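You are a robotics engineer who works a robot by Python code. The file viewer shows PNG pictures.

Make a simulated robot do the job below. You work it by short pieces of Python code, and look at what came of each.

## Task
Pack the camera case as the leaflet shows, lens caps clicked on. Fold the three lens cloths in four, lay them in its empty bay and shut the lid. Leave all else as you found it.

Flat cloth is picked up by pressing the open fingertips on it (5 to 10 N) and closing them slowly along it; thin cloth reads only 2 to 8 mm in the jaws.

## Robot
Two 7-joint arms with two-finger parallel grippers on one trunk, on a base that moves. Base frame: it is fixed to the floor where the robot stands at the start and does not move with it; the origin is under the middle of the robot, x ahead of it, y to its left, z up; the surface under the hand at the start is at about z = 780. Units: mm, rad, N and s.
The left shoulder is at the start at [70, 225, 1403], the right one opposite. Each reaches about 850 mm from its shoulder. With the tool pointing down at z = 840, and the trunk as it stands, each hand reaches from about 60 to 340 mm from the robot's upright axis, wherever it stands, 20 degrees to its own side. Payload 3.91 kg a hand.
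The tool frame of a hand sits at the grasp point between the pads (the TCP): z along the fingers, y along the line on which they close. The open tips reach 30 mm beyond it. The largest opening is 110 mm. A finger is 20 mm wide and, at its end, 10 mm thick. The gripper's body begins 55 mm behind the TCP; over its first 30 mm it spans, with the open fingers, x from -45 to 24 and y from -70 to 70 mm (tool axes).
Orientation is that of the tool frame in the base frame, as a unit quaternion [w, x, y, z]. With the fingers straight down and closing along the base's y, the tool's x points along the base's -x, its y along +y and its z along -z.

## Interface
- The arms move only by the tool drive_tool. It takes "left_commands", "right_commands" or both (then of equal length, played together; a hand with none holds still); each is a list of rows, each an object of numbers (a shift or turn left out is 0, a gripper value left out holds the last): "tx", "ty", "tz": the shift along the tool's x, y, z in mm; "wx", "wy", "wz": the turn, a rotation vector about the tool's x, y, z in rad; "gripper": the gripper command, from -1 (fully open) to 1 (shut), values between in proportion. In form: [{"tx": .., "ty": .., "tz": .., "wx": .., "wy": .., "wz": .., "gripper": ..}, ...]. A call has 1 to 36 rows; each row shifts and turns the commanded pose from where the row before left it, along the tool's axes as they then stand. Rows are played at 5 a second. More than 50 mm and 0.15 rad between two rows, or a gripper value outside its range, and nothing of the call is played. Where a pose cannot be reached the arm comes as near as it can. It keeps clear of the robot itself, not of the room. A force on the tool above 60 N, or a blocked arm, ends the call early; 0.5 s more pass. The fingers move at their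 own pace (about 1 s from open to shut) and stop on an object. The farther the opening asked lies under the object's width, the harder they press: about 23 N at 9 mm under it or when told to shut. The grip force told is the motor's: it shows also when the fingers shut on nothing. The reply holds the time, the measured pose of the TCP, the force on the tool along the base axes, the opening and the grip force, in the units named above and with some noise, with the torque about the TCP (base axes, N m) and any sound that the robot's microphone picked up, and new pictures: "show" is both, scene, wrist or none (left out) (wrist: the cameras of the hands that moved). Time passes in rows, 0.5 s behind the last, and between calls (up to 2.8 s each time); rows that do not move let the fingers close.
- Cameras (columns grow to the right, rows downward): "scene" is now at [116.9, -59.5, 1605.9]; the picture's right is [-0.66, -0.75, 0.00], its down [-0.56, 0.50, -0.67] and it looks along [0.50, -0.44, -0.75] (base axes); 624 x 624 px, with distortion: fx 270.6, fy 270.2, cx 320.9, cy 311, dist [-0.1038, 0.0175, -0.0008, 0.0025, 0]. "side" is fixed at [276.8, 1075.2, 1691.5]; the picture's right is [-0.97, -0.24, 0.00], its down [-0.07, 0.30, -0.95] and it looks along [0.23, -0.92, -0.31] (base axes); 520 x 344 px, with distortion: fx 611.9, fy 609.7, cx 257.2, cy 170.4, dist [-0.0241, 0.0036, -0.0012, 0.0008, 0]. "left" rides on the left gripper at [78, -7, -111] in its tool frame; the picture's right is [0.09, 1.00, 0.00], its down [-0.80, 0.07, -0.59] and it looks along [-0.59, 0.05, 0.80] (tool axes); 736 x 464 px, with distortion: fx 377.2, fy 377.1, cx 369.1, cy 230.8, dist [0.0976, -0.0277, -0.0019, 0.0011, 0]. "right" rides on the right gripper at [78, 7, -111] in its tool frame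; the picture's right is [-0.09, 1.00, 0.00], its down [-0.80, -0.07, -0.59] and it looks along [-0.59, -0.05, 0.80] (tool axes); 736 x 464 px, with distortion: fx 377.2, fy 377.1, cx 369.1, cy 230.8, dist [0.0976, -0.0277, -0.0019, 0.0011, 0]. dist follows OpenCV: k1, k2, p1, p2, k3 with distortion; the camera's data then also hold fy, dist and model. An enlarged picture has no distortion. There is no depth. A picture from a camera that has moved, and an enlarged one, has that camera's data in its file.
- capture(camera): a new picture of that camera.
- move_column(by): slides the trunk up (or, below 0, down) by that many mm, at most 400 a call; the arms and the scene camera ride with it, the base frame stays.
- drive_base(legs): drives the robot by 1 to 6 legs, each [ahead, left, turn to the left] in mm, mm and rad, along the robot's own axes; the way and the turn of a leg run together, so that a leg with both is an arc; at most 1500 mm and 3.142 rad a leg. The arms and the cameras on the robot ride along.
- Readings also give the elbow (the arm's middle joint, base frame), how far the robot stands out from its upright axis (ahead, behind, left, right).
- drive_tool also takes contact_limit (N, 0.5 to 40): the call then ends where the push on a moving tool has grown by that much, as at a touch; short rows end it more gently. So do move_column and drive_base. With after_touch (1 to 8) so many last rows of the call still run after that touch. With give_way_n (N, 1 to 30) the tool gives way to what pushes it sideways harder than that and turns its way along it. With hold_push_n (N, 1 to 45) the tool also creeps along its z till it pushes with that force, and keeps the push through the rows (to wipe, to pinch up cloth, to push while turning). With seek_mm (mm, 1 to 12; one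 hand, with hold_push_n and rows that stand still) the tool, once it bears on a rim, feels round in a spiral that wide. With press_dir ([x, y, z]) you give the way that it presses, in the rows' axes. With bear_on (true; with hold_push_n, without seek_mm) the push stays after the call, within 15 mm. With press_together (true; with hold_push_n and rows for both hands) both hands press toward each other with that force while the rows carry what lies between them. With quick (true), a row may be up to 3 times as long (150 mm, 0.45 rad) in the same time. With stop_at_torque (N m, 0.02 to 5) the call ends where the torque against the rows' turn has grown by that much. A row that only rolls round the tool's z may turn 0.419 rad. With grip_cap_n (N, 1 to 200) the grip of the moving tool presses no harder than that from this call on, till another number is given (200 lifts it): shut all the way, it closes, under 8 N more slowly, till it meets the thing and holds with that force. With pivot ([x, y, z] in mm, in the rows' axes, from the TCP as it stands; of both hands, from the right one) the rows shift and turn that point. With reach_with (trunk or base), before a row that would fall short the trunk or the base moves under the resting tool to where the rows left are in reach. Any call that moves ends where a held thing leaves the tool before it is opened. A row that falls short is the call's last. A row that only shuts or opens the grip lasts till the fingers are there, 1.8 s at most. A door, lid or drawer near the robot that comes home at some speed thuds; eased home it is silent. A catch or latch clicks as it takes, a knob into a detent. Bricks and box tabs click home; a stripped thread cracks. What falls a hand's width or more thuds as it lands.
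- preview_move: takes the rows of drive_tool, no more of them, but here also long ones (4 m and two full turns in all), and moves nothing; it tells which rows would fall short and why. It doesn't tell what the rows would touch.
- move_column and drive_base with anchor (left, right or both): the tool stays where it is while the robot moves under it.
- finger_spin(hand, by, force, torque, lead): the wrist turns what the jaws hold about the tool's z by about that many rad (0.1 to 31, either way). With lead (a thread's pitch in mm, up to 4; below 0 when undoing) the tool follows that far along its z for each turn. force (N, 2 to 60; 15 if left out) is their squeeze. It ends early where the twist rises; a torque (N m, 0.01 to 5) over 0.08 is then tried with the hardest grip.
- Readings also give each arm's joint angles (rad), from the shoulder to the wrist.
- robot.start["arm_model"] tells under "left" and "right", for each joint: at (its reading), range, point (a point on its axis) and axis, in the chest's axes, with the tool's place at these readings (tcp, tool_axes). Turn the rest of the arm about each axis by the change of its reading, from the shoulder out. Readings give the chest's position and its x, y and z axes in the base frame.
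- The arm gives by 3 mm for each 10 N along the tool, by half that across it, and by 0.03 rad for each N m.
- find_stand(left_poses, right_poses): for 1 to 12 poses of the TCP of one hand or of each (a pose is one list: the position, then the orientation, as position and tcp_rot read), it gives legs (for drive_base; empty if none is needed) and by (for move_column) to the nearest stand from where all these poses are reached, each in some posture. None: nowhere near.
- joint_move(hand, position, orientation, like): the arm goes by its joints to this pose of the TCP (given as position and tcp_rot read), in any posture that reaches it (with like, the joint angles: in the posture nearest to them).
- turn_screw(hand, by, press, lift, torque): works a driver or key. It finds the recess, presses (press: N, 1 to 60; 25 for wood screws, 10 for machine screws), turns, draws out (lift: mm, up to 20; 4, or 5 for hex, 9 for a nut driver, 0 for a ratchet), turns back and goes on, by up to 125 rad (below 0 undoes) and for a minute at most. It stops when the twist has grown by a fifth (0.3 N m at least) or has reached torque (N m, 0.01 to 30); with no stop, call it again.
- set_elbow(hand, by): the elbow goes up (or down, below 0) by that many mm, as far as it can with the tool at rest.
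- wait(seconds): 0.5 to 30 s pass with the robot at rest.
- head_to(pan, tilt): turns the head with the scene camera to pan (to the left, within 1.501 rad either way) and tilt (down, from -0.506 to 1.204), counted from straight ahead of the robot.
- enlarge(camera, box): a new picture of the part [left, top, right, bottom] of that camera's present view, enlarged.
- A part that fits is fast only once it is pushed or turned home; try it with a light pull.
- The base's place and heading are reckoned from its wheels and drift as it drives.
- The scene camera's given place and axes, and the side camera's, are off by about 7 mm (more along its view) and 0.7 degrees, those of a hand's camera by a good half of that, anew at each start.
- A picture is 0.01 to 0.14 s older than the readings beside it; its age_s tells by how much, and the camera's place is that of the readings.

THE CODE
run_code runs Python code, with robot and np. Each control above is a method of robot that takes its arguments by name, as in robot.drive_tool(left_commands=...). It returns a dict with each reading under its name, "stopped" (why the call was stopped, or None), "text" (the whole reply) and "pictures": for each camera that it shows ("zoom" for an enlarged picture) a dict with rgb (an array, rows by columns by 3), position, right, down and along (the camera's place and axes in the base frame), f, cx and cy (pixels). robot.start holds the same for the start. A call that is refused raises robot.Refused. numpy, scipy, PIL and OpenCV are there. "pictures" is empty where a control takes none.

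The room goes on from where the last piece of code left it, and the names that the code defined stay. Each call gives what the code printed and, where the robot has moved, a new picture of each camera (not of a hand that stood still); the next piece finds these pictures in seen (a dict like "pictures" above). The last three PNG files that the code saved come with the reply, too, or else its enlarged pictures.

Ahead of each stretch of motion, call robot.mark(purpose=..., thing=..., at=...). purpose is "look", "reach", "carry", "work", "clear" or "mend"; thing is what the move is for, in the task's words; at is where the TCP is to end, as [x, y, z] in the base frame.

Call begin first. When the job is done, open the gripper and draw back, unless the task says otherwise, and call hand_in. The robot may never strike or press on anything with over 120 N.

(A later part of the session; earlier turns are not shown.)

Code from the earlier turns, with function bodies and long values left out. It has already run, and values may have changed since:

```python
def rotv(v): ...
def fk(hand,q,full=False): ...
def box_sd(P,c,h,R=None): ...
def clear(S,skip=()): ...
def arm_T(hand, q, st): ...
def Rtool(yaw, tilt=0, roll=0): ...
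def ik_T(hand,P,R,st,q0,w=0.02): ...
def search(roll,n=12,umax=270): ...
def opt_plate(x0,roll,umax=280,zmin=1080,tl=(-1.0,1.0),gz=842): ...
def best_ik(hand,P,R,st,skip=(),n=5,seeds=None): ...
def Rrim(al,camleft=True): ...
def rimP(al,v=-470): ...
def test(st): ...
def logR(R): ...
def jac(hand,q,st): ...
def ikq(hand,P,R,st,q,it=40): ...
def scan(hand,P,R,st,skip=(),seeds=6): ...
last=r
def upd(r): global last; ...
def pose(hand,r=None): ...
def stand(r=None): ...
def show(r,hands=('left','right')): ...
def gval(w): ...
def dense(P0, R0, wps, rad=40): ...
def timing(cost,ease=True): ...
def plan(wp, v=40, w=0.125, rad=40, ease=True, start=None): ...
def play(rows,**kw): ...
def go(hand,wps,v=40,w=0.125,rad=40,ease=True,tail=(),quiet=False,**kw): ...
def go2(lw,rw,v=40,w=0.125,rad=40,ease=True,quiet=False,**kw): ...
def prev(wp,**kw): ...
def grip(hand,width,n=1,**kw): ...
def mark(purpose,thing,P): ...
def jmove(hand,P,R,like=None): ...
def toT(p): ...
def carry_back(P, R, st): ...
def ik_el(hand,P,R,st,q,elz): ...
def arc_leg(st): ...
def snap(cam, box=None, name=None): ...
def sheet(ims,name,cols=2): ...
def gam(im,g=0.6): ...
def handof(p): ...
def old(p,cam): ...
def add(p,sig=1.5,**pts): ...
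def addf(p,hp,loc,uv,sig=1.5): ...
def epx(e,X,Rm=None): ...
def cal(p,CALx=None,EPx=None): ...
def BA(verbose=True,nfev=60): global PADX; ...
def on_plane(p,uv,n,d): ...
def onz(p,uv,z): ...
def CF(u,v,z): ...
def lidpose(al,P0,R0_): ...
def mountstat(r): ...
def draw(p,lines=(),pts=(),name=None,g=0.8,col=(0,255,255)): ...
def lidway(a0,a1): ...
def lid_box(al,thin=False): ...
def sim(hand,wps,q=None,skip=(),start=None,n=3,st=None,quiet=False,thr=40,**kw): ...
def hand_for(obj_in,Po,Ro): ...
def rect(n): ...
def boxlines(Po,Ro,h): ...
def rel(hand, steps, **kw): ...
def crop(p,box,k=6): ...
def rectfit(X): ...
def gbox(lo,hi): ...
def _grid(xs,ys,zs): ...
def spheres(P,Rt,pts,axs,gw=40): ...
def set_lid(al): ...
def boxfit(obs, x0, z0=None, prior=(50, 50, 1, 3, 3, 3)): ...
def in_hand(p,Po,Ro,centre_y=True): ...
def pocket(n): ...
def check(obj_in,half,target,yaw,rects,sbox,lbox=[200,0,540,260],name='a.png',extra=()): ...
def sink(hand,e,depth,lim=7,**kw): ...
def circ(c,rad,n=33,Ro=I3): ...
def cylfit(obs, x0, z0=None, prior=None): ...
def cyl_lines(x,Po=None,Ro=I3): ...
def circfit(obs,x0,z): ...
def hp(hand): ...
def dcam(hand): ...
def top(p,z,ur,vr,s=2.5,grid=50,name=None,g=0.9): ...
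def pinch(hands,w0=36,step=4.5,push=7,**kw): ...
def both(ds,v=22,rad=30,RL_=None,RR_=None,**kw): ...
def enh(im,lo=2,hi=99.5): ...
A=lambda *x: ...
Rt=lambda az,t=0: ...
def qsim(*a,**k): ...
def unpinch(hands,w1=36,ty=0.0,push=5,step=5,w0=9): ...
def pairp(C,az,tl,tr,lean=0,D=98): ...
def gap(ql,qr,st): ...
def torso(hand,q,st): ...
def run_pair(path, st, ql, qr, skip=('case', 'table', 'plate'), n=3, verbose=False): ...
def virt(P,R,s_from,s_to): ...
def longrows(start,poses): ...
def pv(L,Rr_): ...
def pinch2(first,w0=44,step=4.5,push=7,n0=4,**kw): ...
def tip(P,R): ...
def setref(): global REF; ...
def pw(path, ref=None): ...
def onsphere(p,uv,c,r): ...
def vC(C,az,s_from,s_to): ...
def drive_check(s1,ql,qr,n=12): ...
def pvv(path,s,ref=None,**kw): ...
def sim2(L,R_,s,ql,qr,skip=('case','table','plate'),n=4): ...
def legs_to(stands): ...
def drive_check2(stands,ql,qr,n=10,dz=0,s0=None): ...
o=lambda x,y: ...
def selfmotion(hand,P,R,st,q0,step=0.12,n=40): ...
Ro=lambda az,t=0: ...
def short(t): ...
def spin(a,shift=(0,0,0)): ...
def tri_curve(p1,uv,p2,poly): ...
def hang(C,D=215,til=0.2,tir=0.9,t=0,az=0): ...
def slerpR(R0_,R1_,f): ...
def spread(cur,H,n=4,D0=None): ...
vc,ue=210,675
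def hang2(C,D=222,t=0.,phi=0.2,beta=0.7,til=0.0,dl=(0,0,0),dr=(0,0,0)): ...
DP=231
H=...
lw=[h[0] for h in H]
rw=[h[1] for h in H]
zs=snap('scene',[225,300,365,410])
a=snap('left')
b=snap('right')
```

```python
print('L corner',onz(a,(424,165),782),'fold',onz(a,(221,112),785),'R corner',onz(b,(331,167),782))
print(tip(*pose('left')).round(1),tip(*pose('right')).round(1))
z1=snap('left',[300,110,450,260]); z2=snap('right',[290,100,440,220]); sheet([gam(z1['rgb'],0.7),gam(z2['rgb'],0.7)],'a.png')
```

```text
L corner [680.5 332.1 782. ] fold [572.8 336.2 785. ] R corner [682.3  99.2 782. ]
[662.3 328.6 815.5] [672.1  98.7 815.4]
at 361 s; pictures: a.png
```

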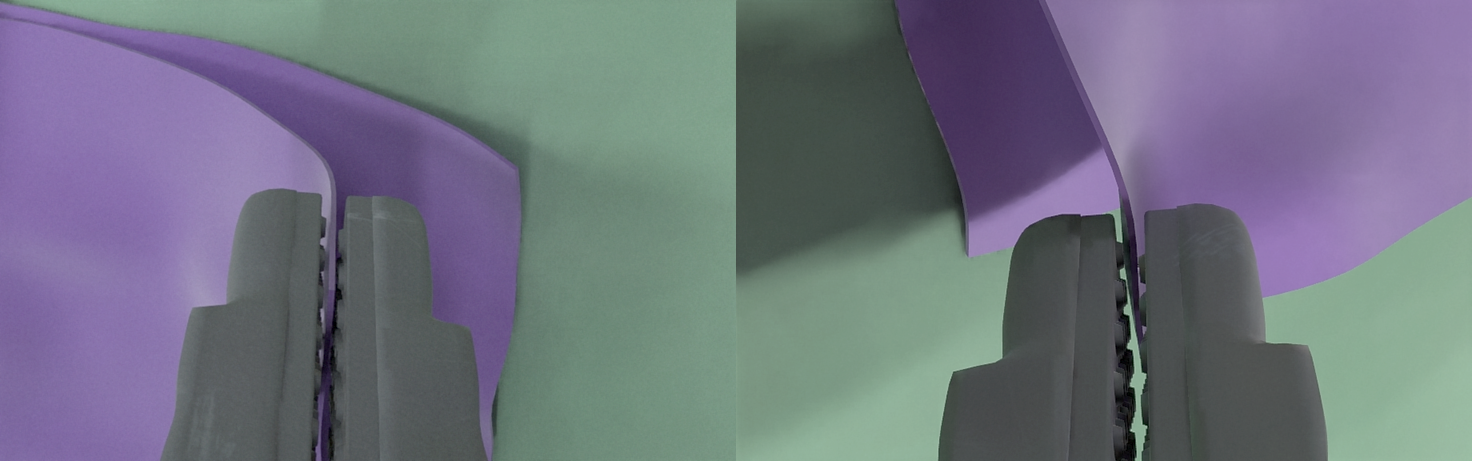

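```python
h=hang2((670.5,213,790),D=226,t=-0.4,phi=1.5,beta=0.85,dl=(-4.5,0,0),dr=(4.5,0,4))
mark('work','purple lens cloth',h[0][0])
r=go2([h[0]],[h[1]],v=10,quiet=True)
(Pl,Rl),(Pr,Rr)=h
mark('clear','purple lens cloth',Pl+A(40,0,50))
rows=[dict(gripper=gval(9)),{}]; r=upd(robot.drive_tool(left_commands=rows,right_commands=rows))
lw=[(Pl+A(18,0,1),Rl),(Pl+A(35,0,15),Rl),(Pl+A(35,0,55),rotv([0,-0.2,0])@Rl)]
rw=[(Pr+A(0,-16,2),Rr),(Pr+A(0,-28,16),Rr),(Pr+A(-20,-30,55),Rr)]
r=go2(lw,rw,v=[9,14,25],rad=10)
zs=snap('scene',[225,300,365,410]); a=snap('left'); b=snap('right')
sheet([top(a,782,(540,720),(60,360),s=2.4,grid=25,g=0.7),top(zs,782,(540,720),(60,360),s=2.4,grid=25,g=0.7)],'a.png')
```

```text
t=366.1 stop=None
 left: P=[713.  326.6 872.2] z=[-0.207 -0.004 -0.978] y=[ 0.978 -0.003 -0.207] F=[-3.8 -0.3  0.8] w=9.4 gf=0.1 q=[ 1.34  0.38 -1.94  1.18 -1.21  0.12  0.82] el=[ 576.  495. 1272.]
 right: P=[652.5  51.2 872.1] z=[ 0.054  0.66  -0.75 ] y=[-0.045  0.752  0.658] F=[-1.9  3.2 -0.8] w=9.1 gf=0.1 q=[ 0.19  0.61 -0.43  1.54 -1.22 -0.22  1.64] el=[ 365. -215. 1102.]
 stand=[ 232.52  173.61    0.   1344.1 ] left joints allow a turn about the tool's z of: [4.189, -2.269] right joints allow a turn about the tool's z of: [1.396, -5.061]
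at 366 s; pictures: scene, right, left, side, a.png
```

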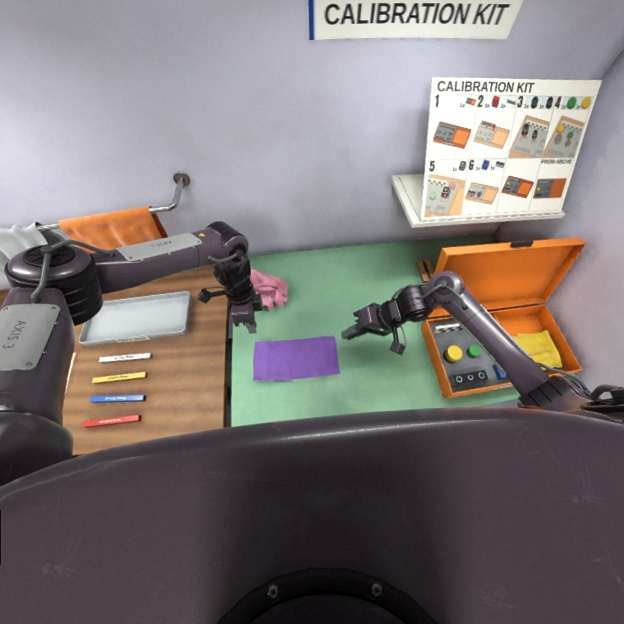

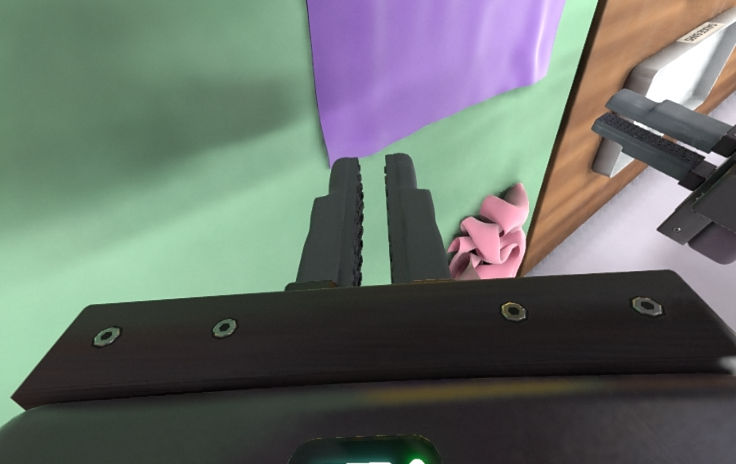

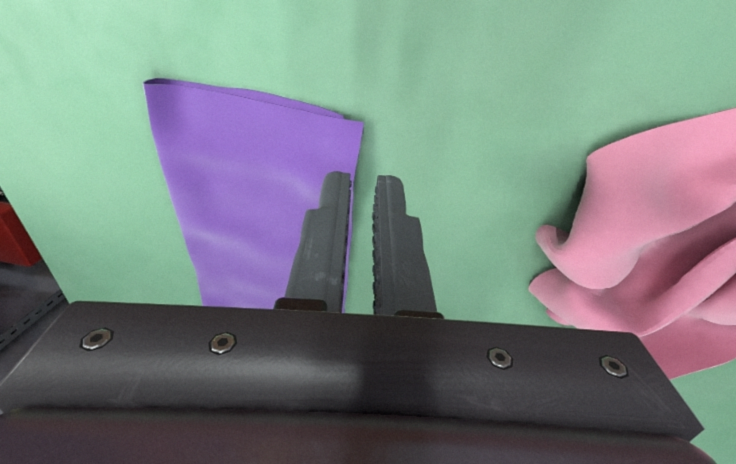

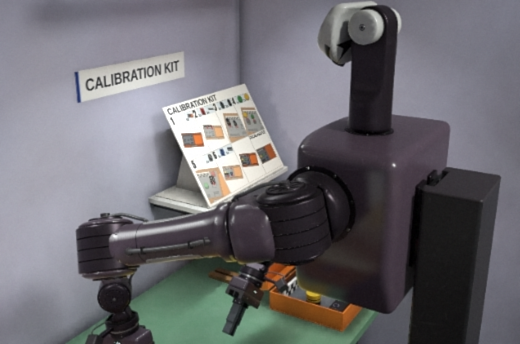

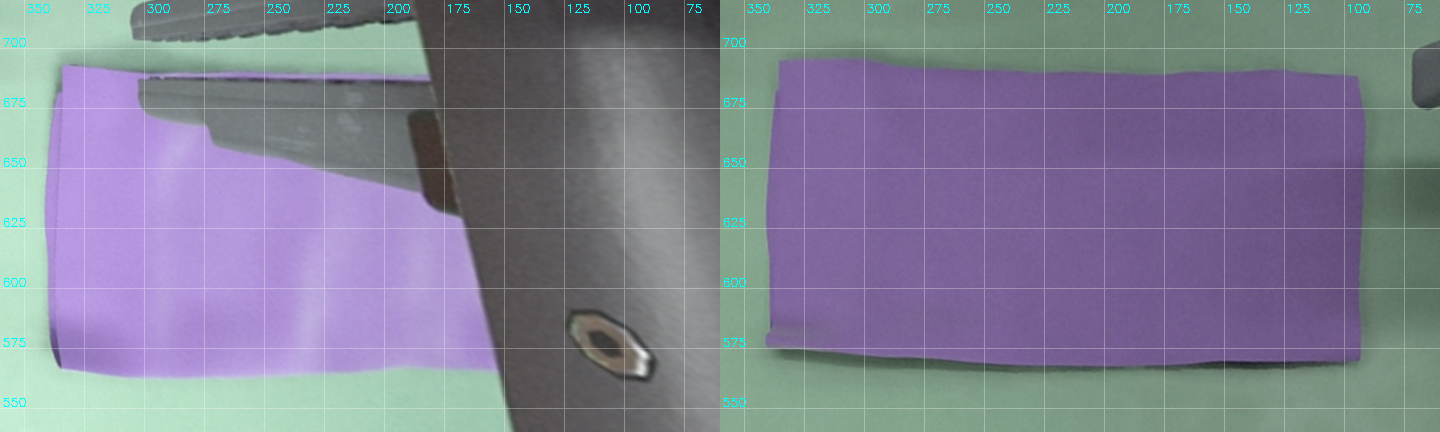

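```python
tl,tr=0.05,0.3
(Pl,Rl),(Pr,Rr)=pairp((627.5,218.5,787.5),0,tl,tr,D=92)
P1,R1=pose('left'); P2,R2=pose('right')
lw=[(A(700,290,880),Rtool(-2.3,0.1),44),(Pl+A(5,5,40),Rl),(Pl,Rl)]
rw=[(A(590,130,875),slerpR(R2,Rr,0.6),44),(Pr+A(-5,-5,35),Rr),(Pr,Rr)]
prev({'left':lw,'right':rw},v=30,rad=25,w=0.135)
print(sim2(lw,rw,stand(),np.array(last['left_joint angles']),np.array(last['right_joint angles']),skip=('plate','table')))
```

```text
15 rows: every row is in reach
{'jm': 0.3, 'err': 0, 'lelv': 412, 'lq4': 1.25, 'relv': -216, 'rq4': 1.57}
at 366 s; pictures: scene, side
```

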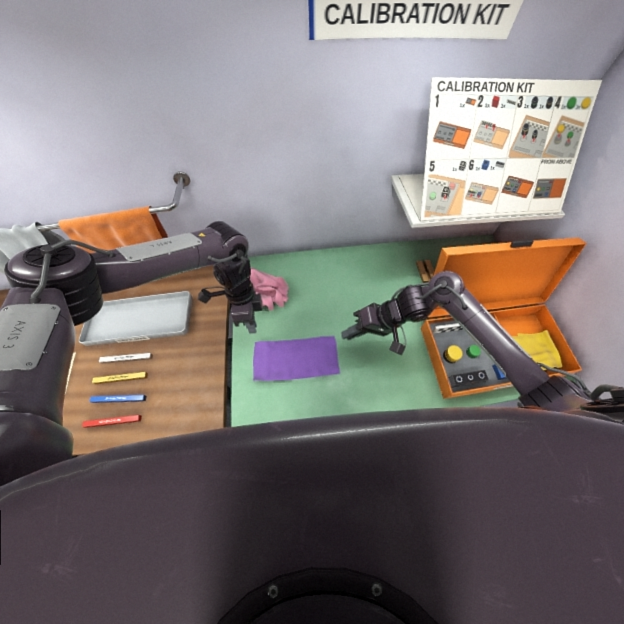

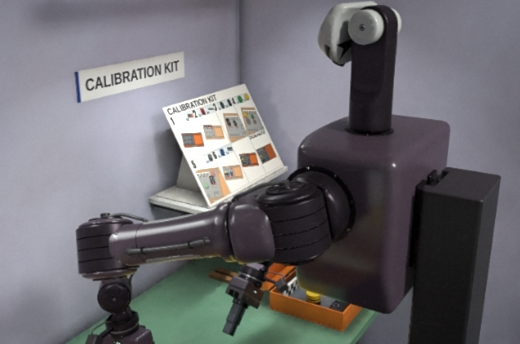

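```python
mark('reach','purple lens cloth',Pl)
r=go2(lw,rw,v=30,rad=25,w=0.135)
a=snap('left'); b=snap('right')
sheet([top(a,783,(540,720),(60,360),s=2.4,grid=25,g=0.7),top(b,783,(540,720),(60,360),s=2.4,grid=25,g=0.7)],'a.png')
```

```text
t=370.4 stop=None
 left: P=[676.  218.  816.9] z=[-0.044 -0.001 -0.999] y=[ 0.003 -1.     0.001] F=[-2.5 -0.4  0.8] w=43.4 gf=0.1 q=[ 1.37  0.09 -2.25  1.26 -0.86  0.04 -0.33] el=[ 592.  413. 1272.]
 right: P=[573.1 217.1 816. ] z=[ 0.296 -0.002 -0.955] y=[-0.001  1.    -0.002] F=[ 0.7 -0.2 -0.1] w=44.4 gf=0.0 q=[ 0.38  0.27 -1.26  1.59 -0.6  -1.31  1.85] el=[ 414. -110. 1073.]
 stand=[ 232.52  173.61    0.   1344.3 ] left joints allow a turn about the tool's z of: [2.793, -5.585] right joints allow a turn about the tool's z of: [3.142, -4.887]
at 370 s; pictures: scene, right, left, side, a.png
```

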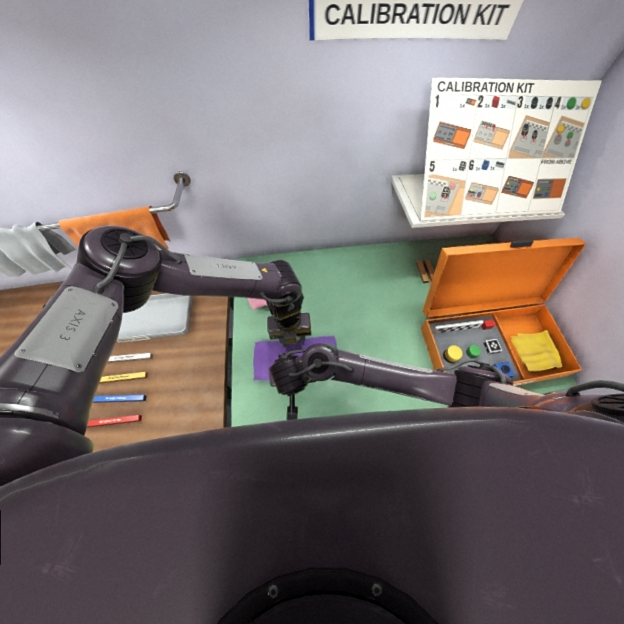

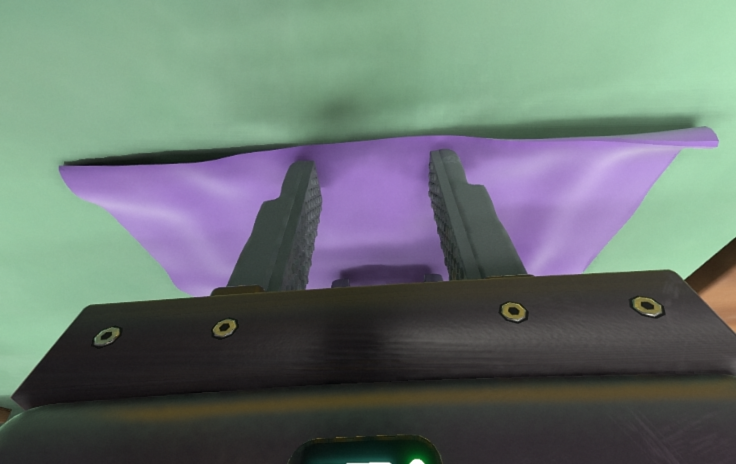

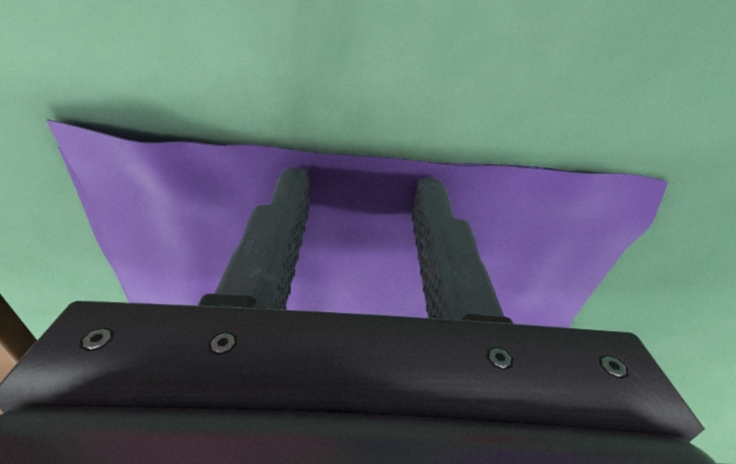

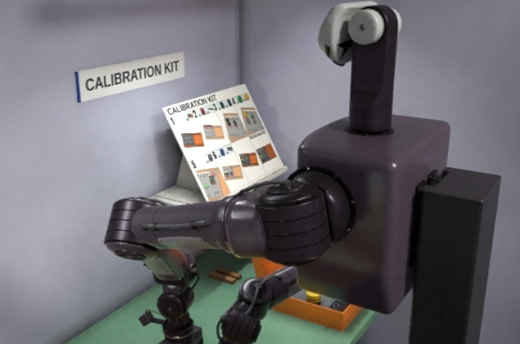

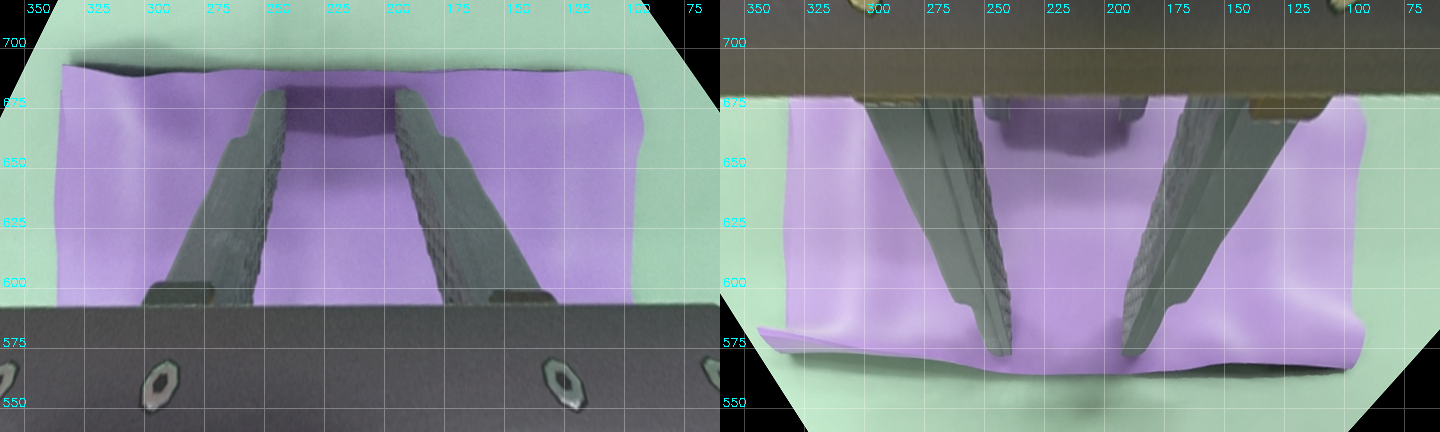

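```python
mark('work','purple lens cloth',(676,218,812))
r=pinch2({'left':(0,0,-2),'right':(0,0.5,-1.5)})
a=snap('left'); b=snap('right')
za=snap('left',[270,90,470,220]); zb=snap('right',[270,80,470,210])
sheet([gam(za['rgb'],0.7),gam(zb['rgb'],0.7),top(a,783,(540,720),(60,360),s=2.4,grid=25,g=0.7),top(b,783,(540,720),(60,360),s=2.4,grid=25,g=0.7)],'a.png')
```

```text
t=380.1 stop=None
 left: P=[675.7 217.6 812. ] z=[-0.041  0.004 -0.999] y=[-0.001 -1.    -0.004] F=[-2.3 -0.5  7. ] w=9.8 gf=22.2 q=[ 1.35  0.08 -2.25  1.23 -0.86  0.04 -0.34] el=[ 591.  410. 1267.]
 right: P=[575.4 218.2 812.9] z=[ 0.296 -0.002 -0.955] y=[ 0.003  1.    -0.001] F=[-1.2  0.   6.7] w=4.9 gf=6.3 q=[ 0.38  0.26 -1.27  1.57 -0.58 -1.3   1.84] el=[ 416. -108. 1073.]
 stand=[ 232.52  173.61    0.   1344.3 ] left joints allow a turn about the tool's z of: [2.793, -5.585] right joints allow a turn about the tool's z of: [2.967, -4.712]
at 380 s; pictures: scene, right, left, side, a.png
```

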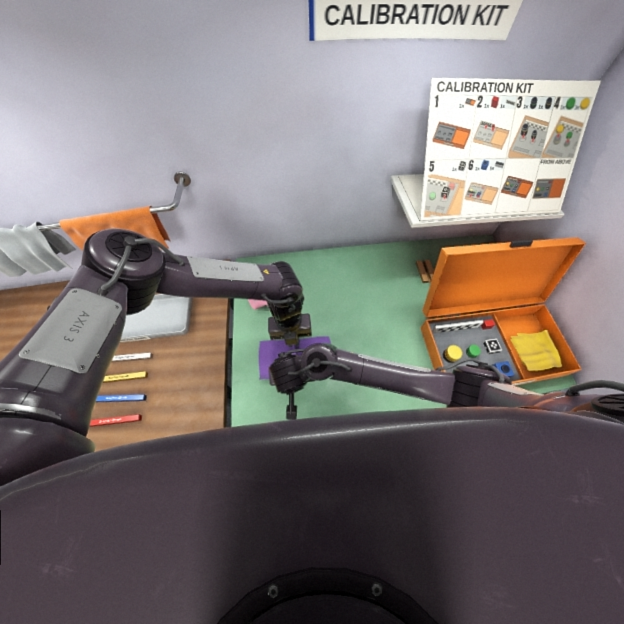

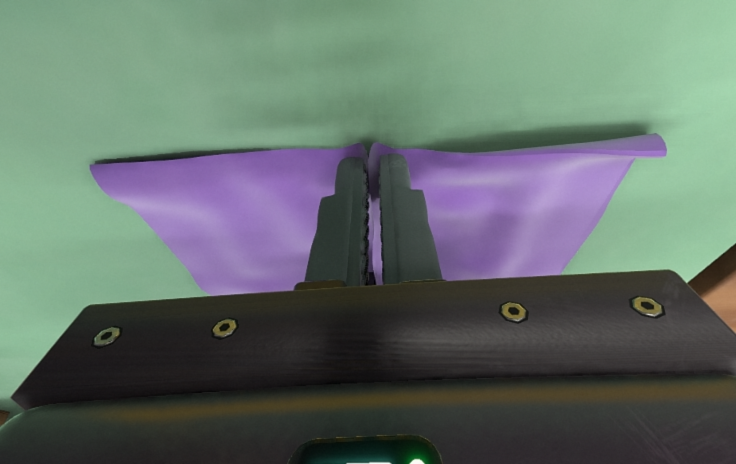

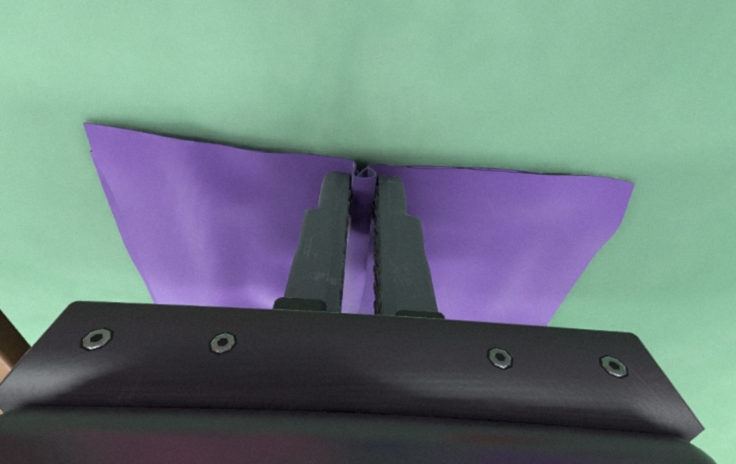

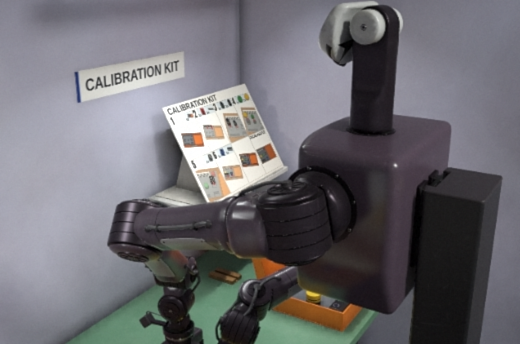

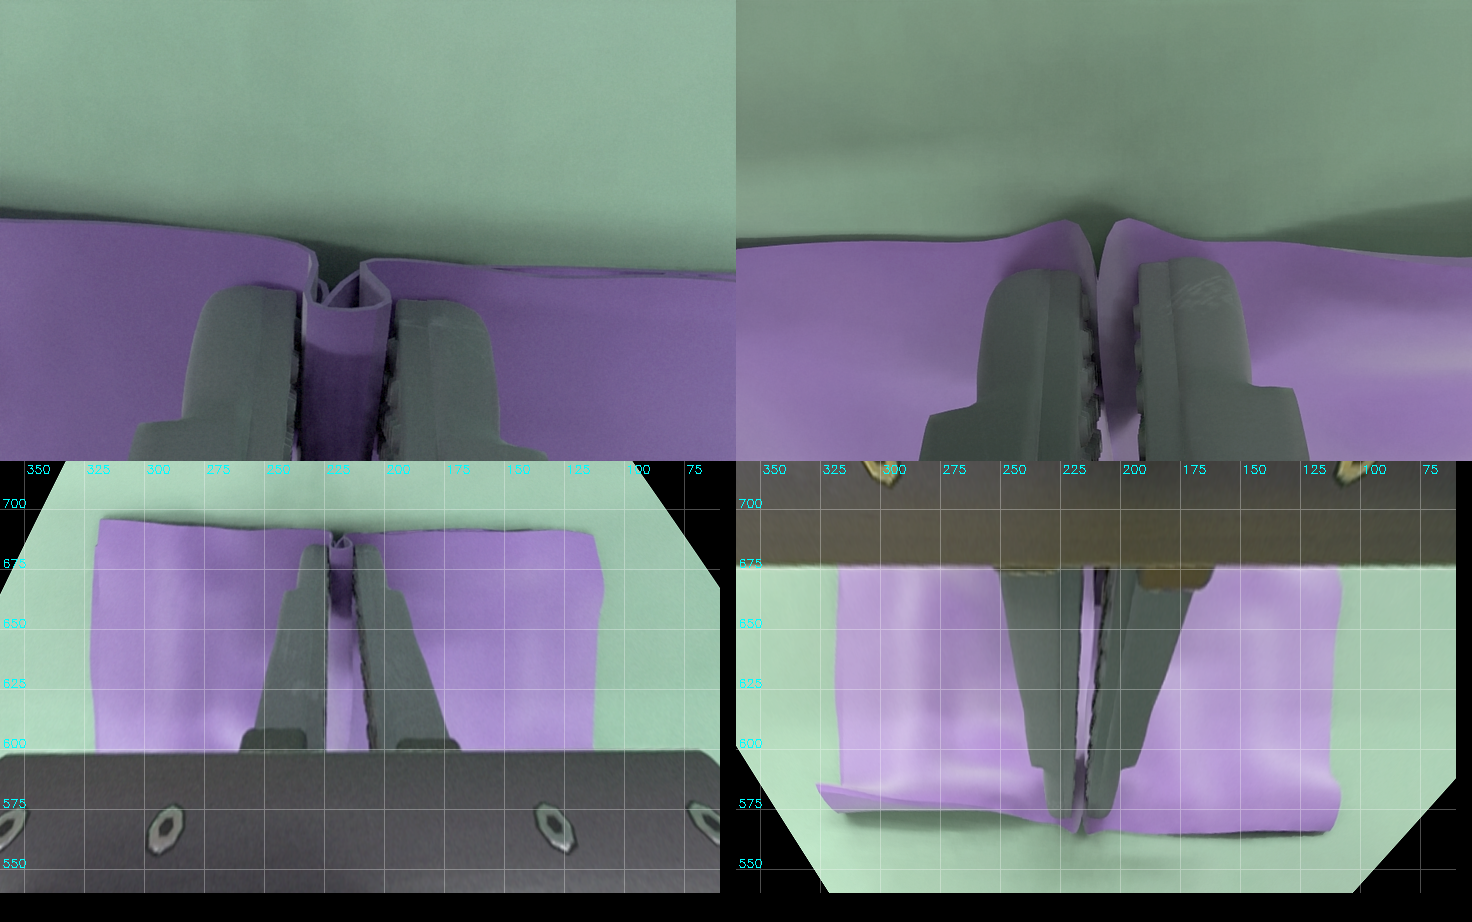

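```python
setref(); C0=REF['C']; az0=REF['az']
lw,rw=pw([(C0+A(0,0,22),az0,0)])
mark('work','purple lens cloth',lw[-1][0]+A(0,0,150))
r=go2(lw,rw,v=10)
za=snap('left',[270,90,470,220]); zb=snap('right',[270,80,470,210])
sheet([gam(za['rgb'],0.6),gam(zb['rgb'],0.7)],'a.png')
```

```text
ref [629.4 217.9 783.1] -0.005 90.3
t=381.4 stop=None
 left: P=[675.4 218.2 830.6] z=[-0.045  0.003 -0.999] y=[-0.001 -1.    -0.003] F=[-3.5 -0.9 -0.7] w=9.8 gf=22.7 q=[ 1.4   0.11 -2.23  1.3  -0.89  0.04 -0.32] el=[ 594.  418. 1280.]
 right: P=[575.2 217.8 830.9] z=[ 0.295 -0.004 -0.956] y=[ 0.001  1.    -0.004] F=[ 0.6 -0.1 -1.9] w=3.5 gf=2.9 q=[ 0.34  0.26 -1.2   1.62 -0.63 -1.36  1.83] el=[ 405. -108. 1069.]
 stand=[ 232.52  173.61    0.   1344.3 ] left joints allow a turn about the tool's z of: [2.793, -5.585] right joints allow a turn about the tool's z of: [3.142, -5.411]
at 381 s; pictures: scene, right, left, side, a.png
```

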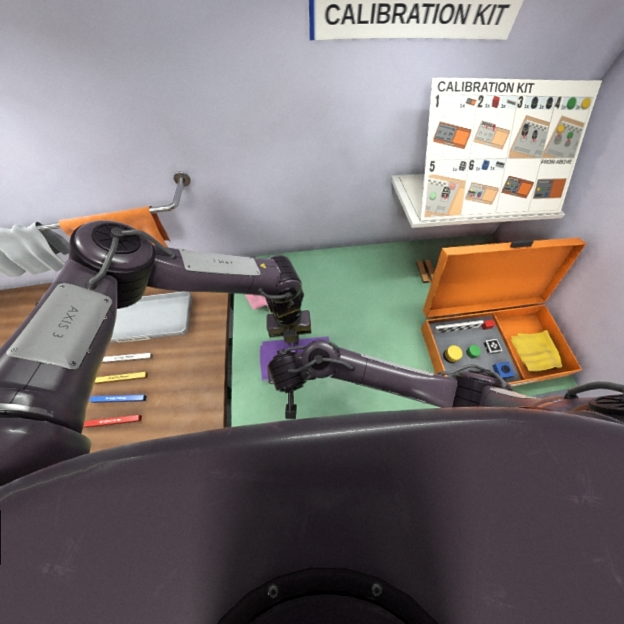

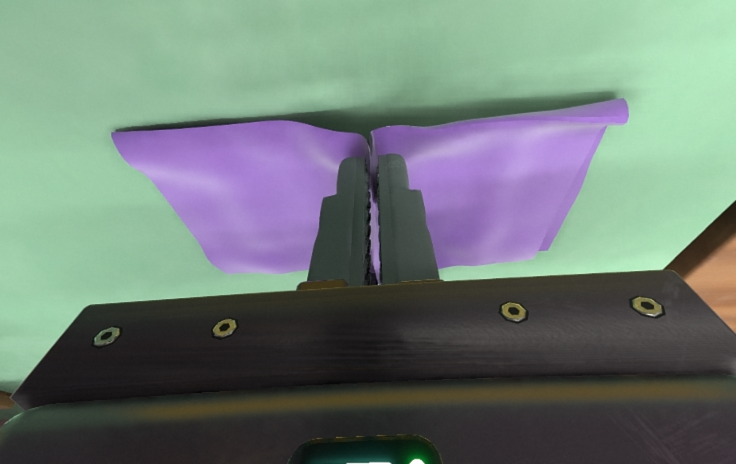

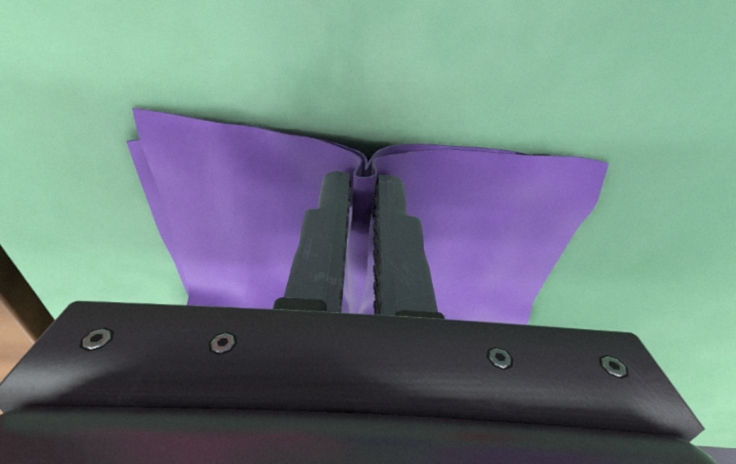

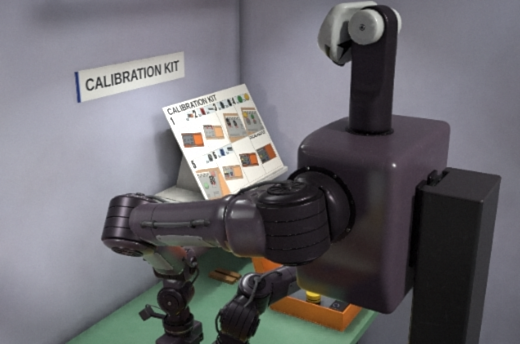

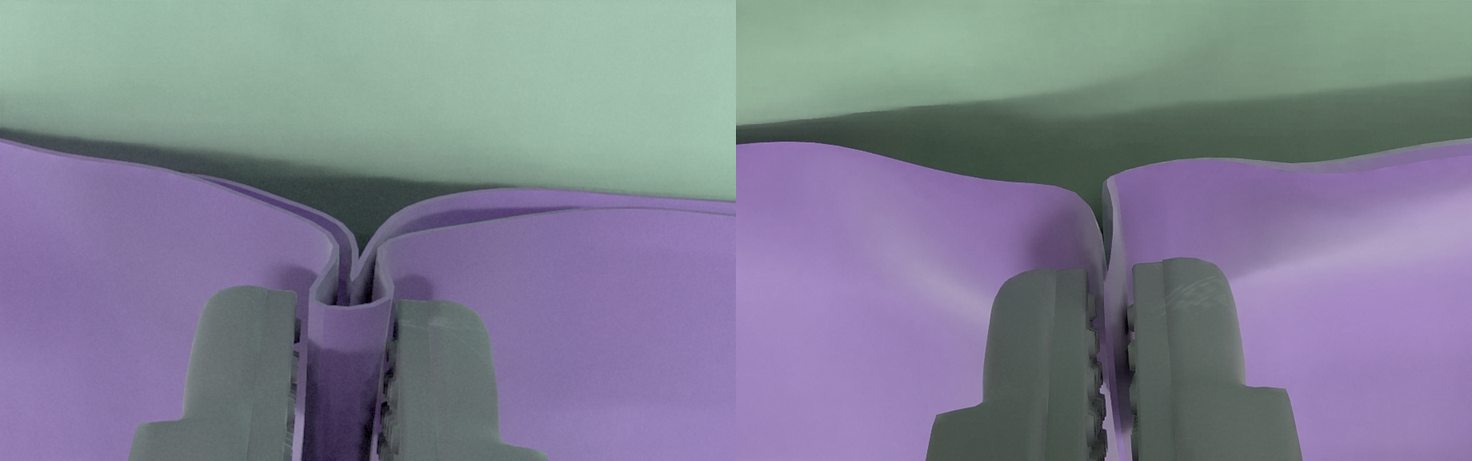

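```python
mark('mend','purple lens cloth',(676,224,812))
lw,rw=pw([(C0+A(0,0,2.5),az0,0)]); r=go2(lw,rw,v=10,quiet=True)
r=unpinch(('left','right'),w1=46,push=6,w0=14,step=6)
a=snap('left'); b=snap('right')
sheet([top(a,783,(540,720),(60,360),s=2.4,grid=25,g=0.7),top(b,783,(540,720),(60,360),s=2.4,grid=25,g=0.7)],'a.png')
```

```text
t=388.0 stop=None
 left: P=[676.3 216.7 812. ] z=[-0.042 -0.003 -0.999] y=[-0.001 -1.     0.003] F=[-2.4 -0.9  5.7] w=45.8 gf=0.1 q=[ 1.35  0.09 -2.24  1.23 -0.86  0.04 -0.35] el=[ 590.  412. 1266.]
 right: P=[576.5 219.3 812.8] z=[ 0.302  0.002 -0.953] y=[-0.003  1.     0.001] F=[1.6 0.8 6.7] w=46.2 gf=0.1 q=[ 0.38  0.26 -1.27  1.56 -0.56 -1.3   1.82] el=[ 416. -107. 1073.]
 stand=[ 232.52  173.61    0.   1344.3 ] left joints allow a turn about the tool's z of: [2.793, -5.585] right joints allow a turn about the tool's z of: [2.967, -4.712]
at 388 s; pictures: scene, right, left, side, a.png
```

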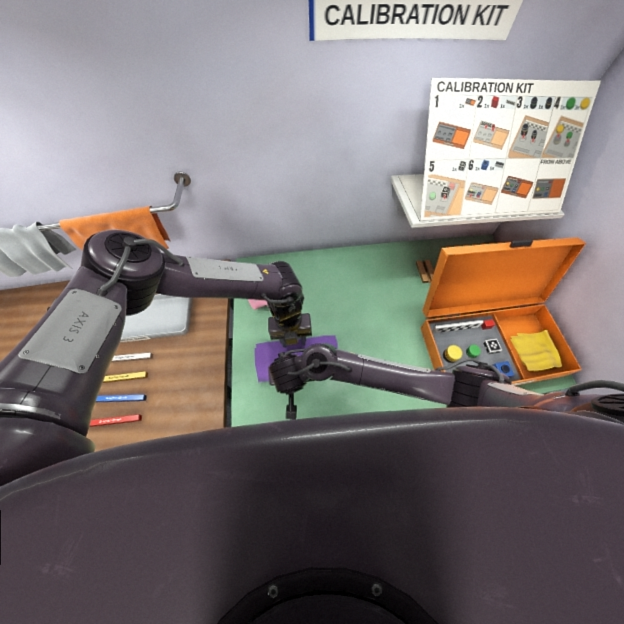

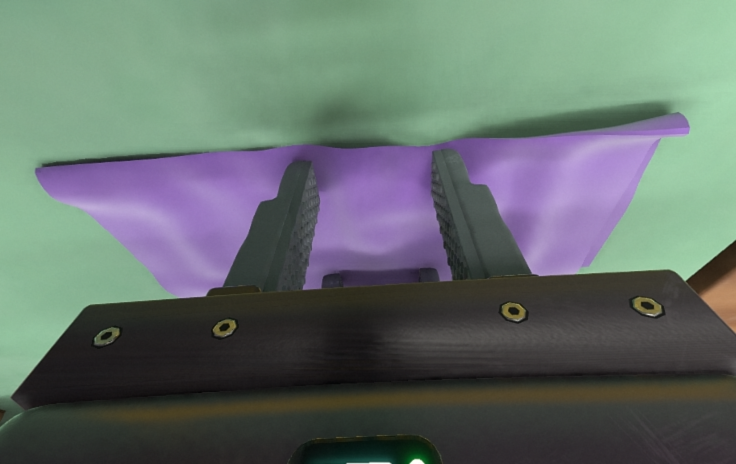

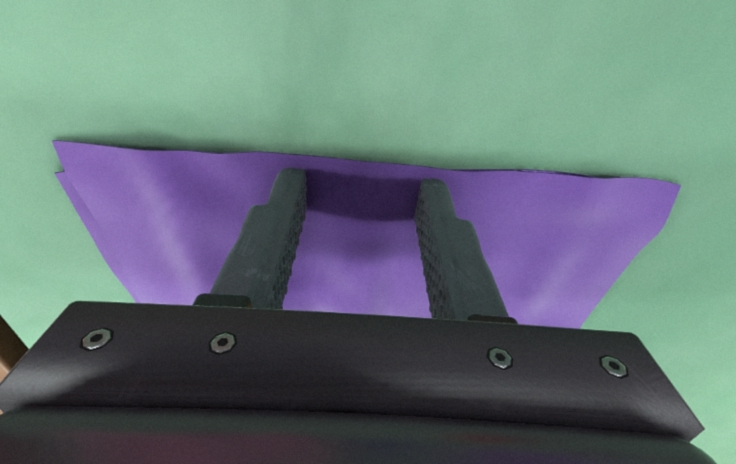

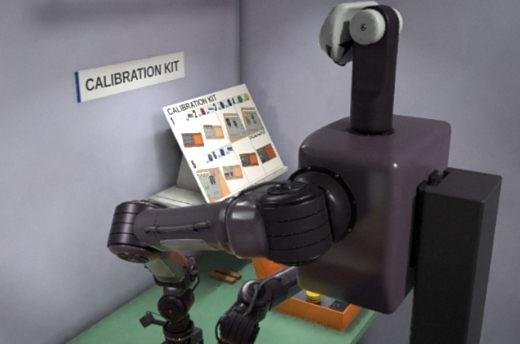

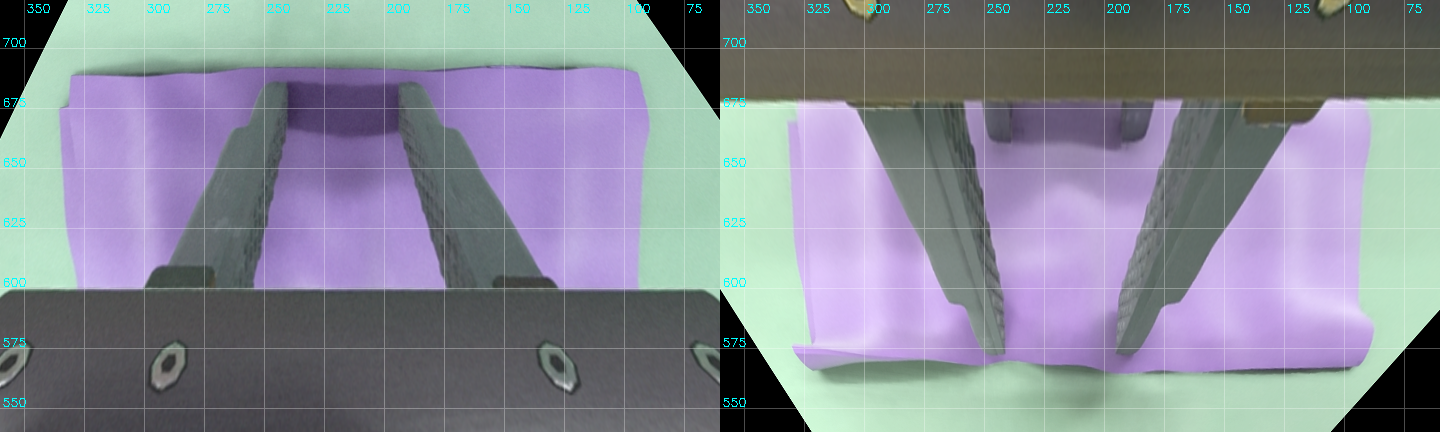

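```python
lw,rw=[(pose('left')[0]+A(0,1,3),pose('left')[1]),(pose('left')[0]+A(-1,2.5,2),pose('left')[1])],[(pose('right')[0]+A(0,0,3),pose('right')[1]),(pose('right')[0]+A(1,-1,2),pose('right')[1])]
r=go2(lw,rw,v=6,rad=1,quiet=True)
r=pinch2({'left':(0,0,0),'right':(0,0,0)},w0=46,n0=3)
a=snap('left'); b=snap('right')
za=snap('left',[270,90,470,220]); zb=snap('right',[270,80,470,210])
sheet([gam(za['rgb'],0.7),gam(zb['rgb'],0.7),top(a,783,(540,720),(60,360),s=2.4,grid=25,g=0.7),top(b,783,(540,720),(60,360),s=2.4,grid=25,g=0.7)],'a.png')
```

```text
t=398.4 stop=None
 left: P=[675.2 219.9 812. ] z=[-0.04  -0.002 -0.999] y=[ 0.001 -1.     0.002] F=[-2.1 -0.1  8.2] w=10.1 gf=22.5 q=[ 1.35  0.1  -2.24  1.24 -0.86  0.03 -0.35] el=[ 591.  415. 1266.]
 right: P=[578.4 217.4 812.9] z=[ 0.303  0.005 -0.953] y=[0.002 1.    0.006] F=[-0.4  0.1  7. ] w=8.8 gf=22.8 q=[ 0.38  0.27 -1.26  1.57 -0.56 -1.29  1.82] el=[ 415. -110. 1073.]
 stand=[ 232.52  173.61    0.   1344.4 ] left joints allow a turn about the tool's z of: [2.793, -5.585] right joints allow a turn about the tool's z of: [2.967, -4.887]
at 398 s; pictures: scene, right, left, side, a.png
```

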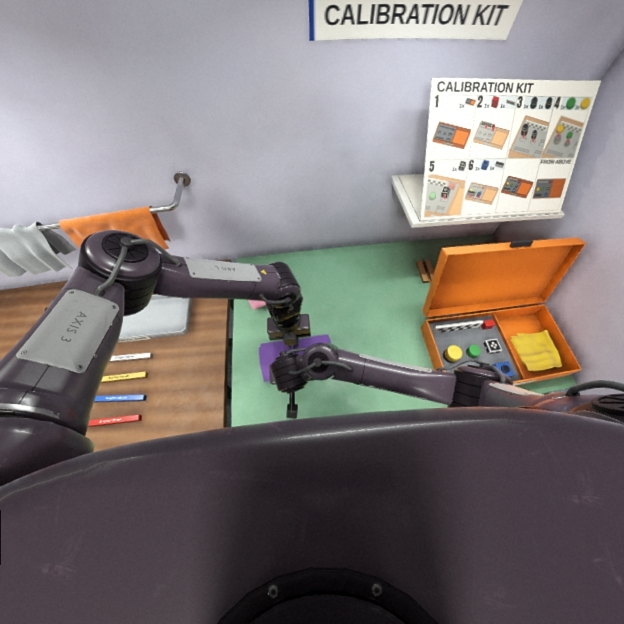

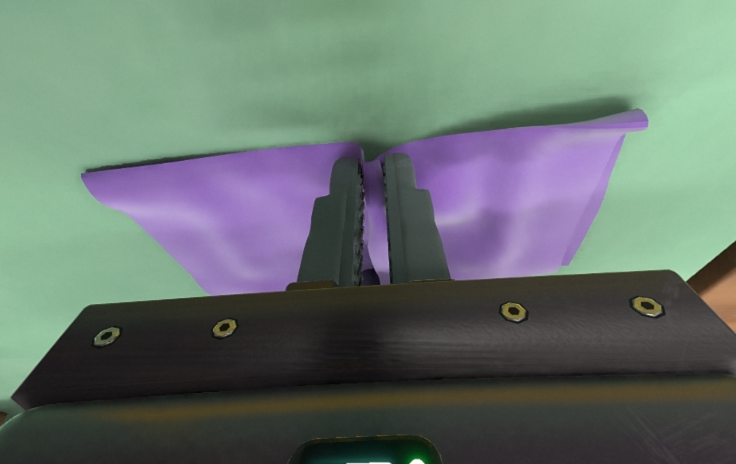

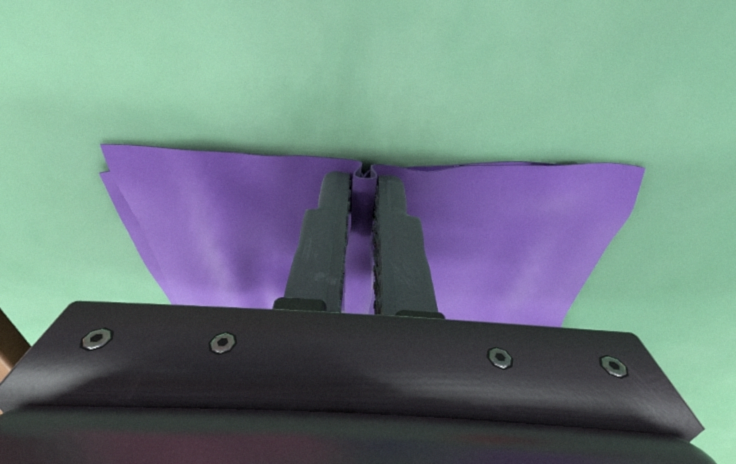

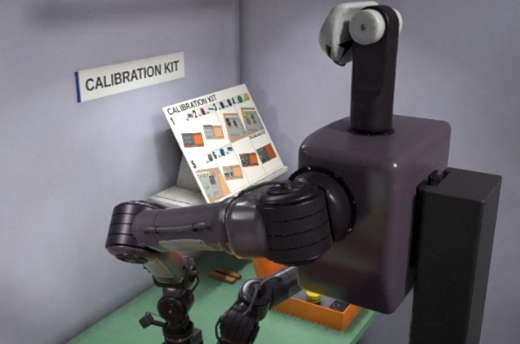

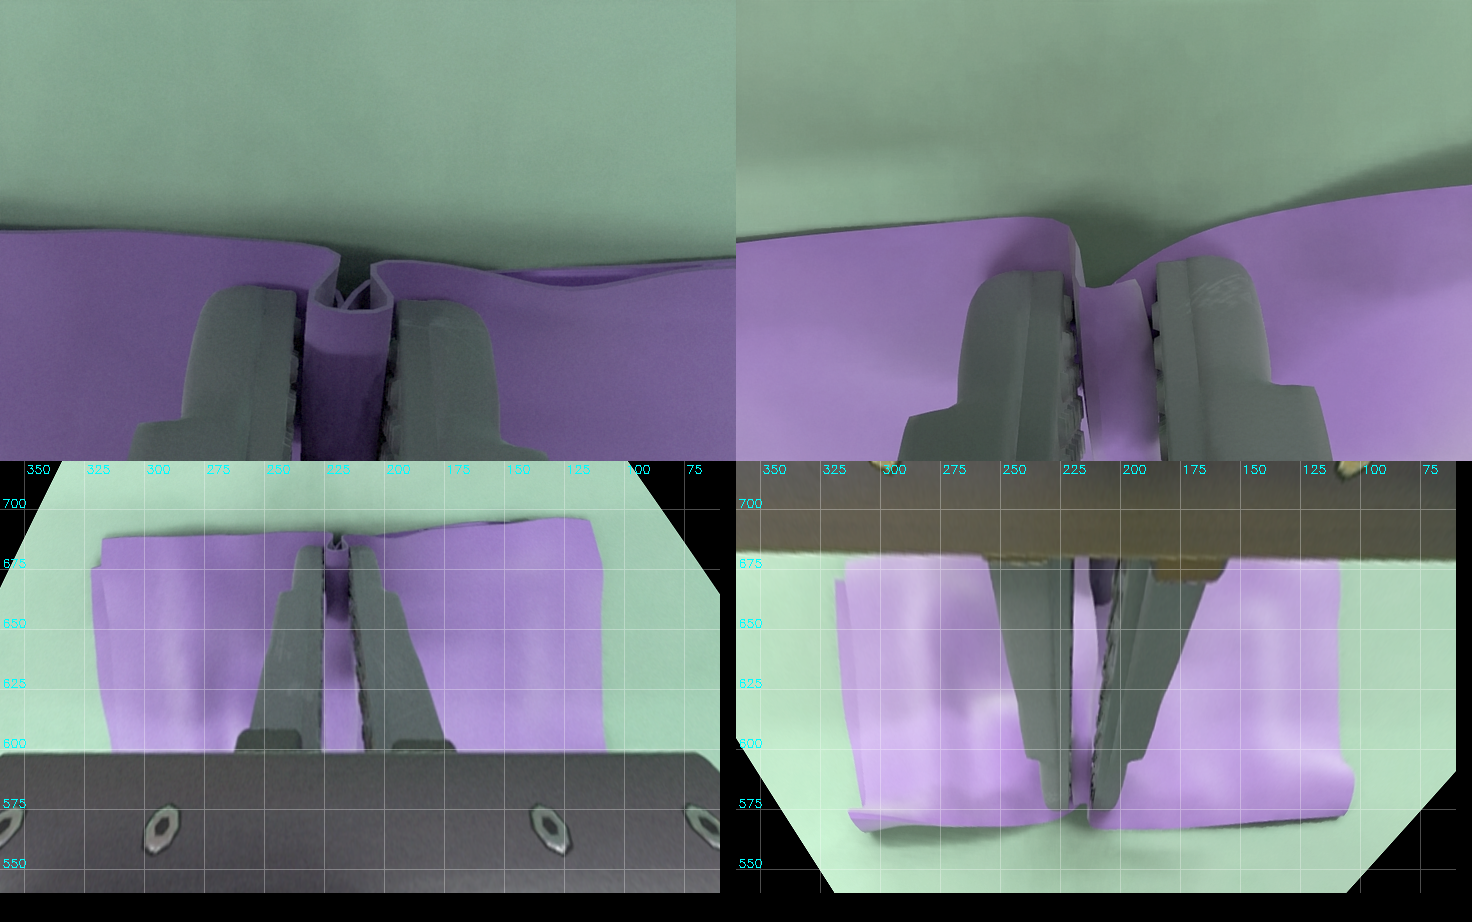

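```python
z0=snap('left',[325,140,405,210])
setref(); C0=REF['C']; az0=REF['az']
lw,rw=pw([(C0+A(0,0,58),az0,0)])
mark('work','purple lens cloth',lw[-1][0]+A(0,0,110))
r=go2(lw,rw,v=12)
za=snap('left',[325,140,405,210]); zb=snap('right',[270,80,470,210]); zc=snap('left',[200,60,540,260])
sheet([gam(z0['rgb'],0.5),gam(za['rgb'],0.5),gam(zc['rgb'],0.6),gam(zb['rgb'],0.7)],'a.png')
```

```text
ref [630.8 218.7 783.2] 0.026 86.5
t=400.2 stop=None
 left: P=[674.9 220.6 867.9] z=[-0.04  -0.002 -0.999] y=[ 0.001 -1.     0.002] F=[-2.2 -0.4 -0.2] w=9.8 gf=22.9 q=[ 1.47  0.17 -2.17  1.42 -0.95  0.02 -0.3 ] el=[ 597.  436. 1302.]
 right: P=[578.5 218.1 867.8] z=[ 0.299  0.006 -0.954] y=[0.002 1.    0.007] F=[ 0.9 -0.5 -0.3] w=8.4 gf=23.2 q=[ 0.25  0.24 -1.05  1.72 -0.69 -1.46  1.76] el=[ 383. -102. 1060.]
 stand=[ 232.52  173.61    0.   1344.3 ] left joints allow a turn about the tool's z of: [2.967, -3.665] right joints allow a turn about the tool's z of: [3.316, -6.283]
at 400 s; pictures: scene, right, left, side, a.png
```

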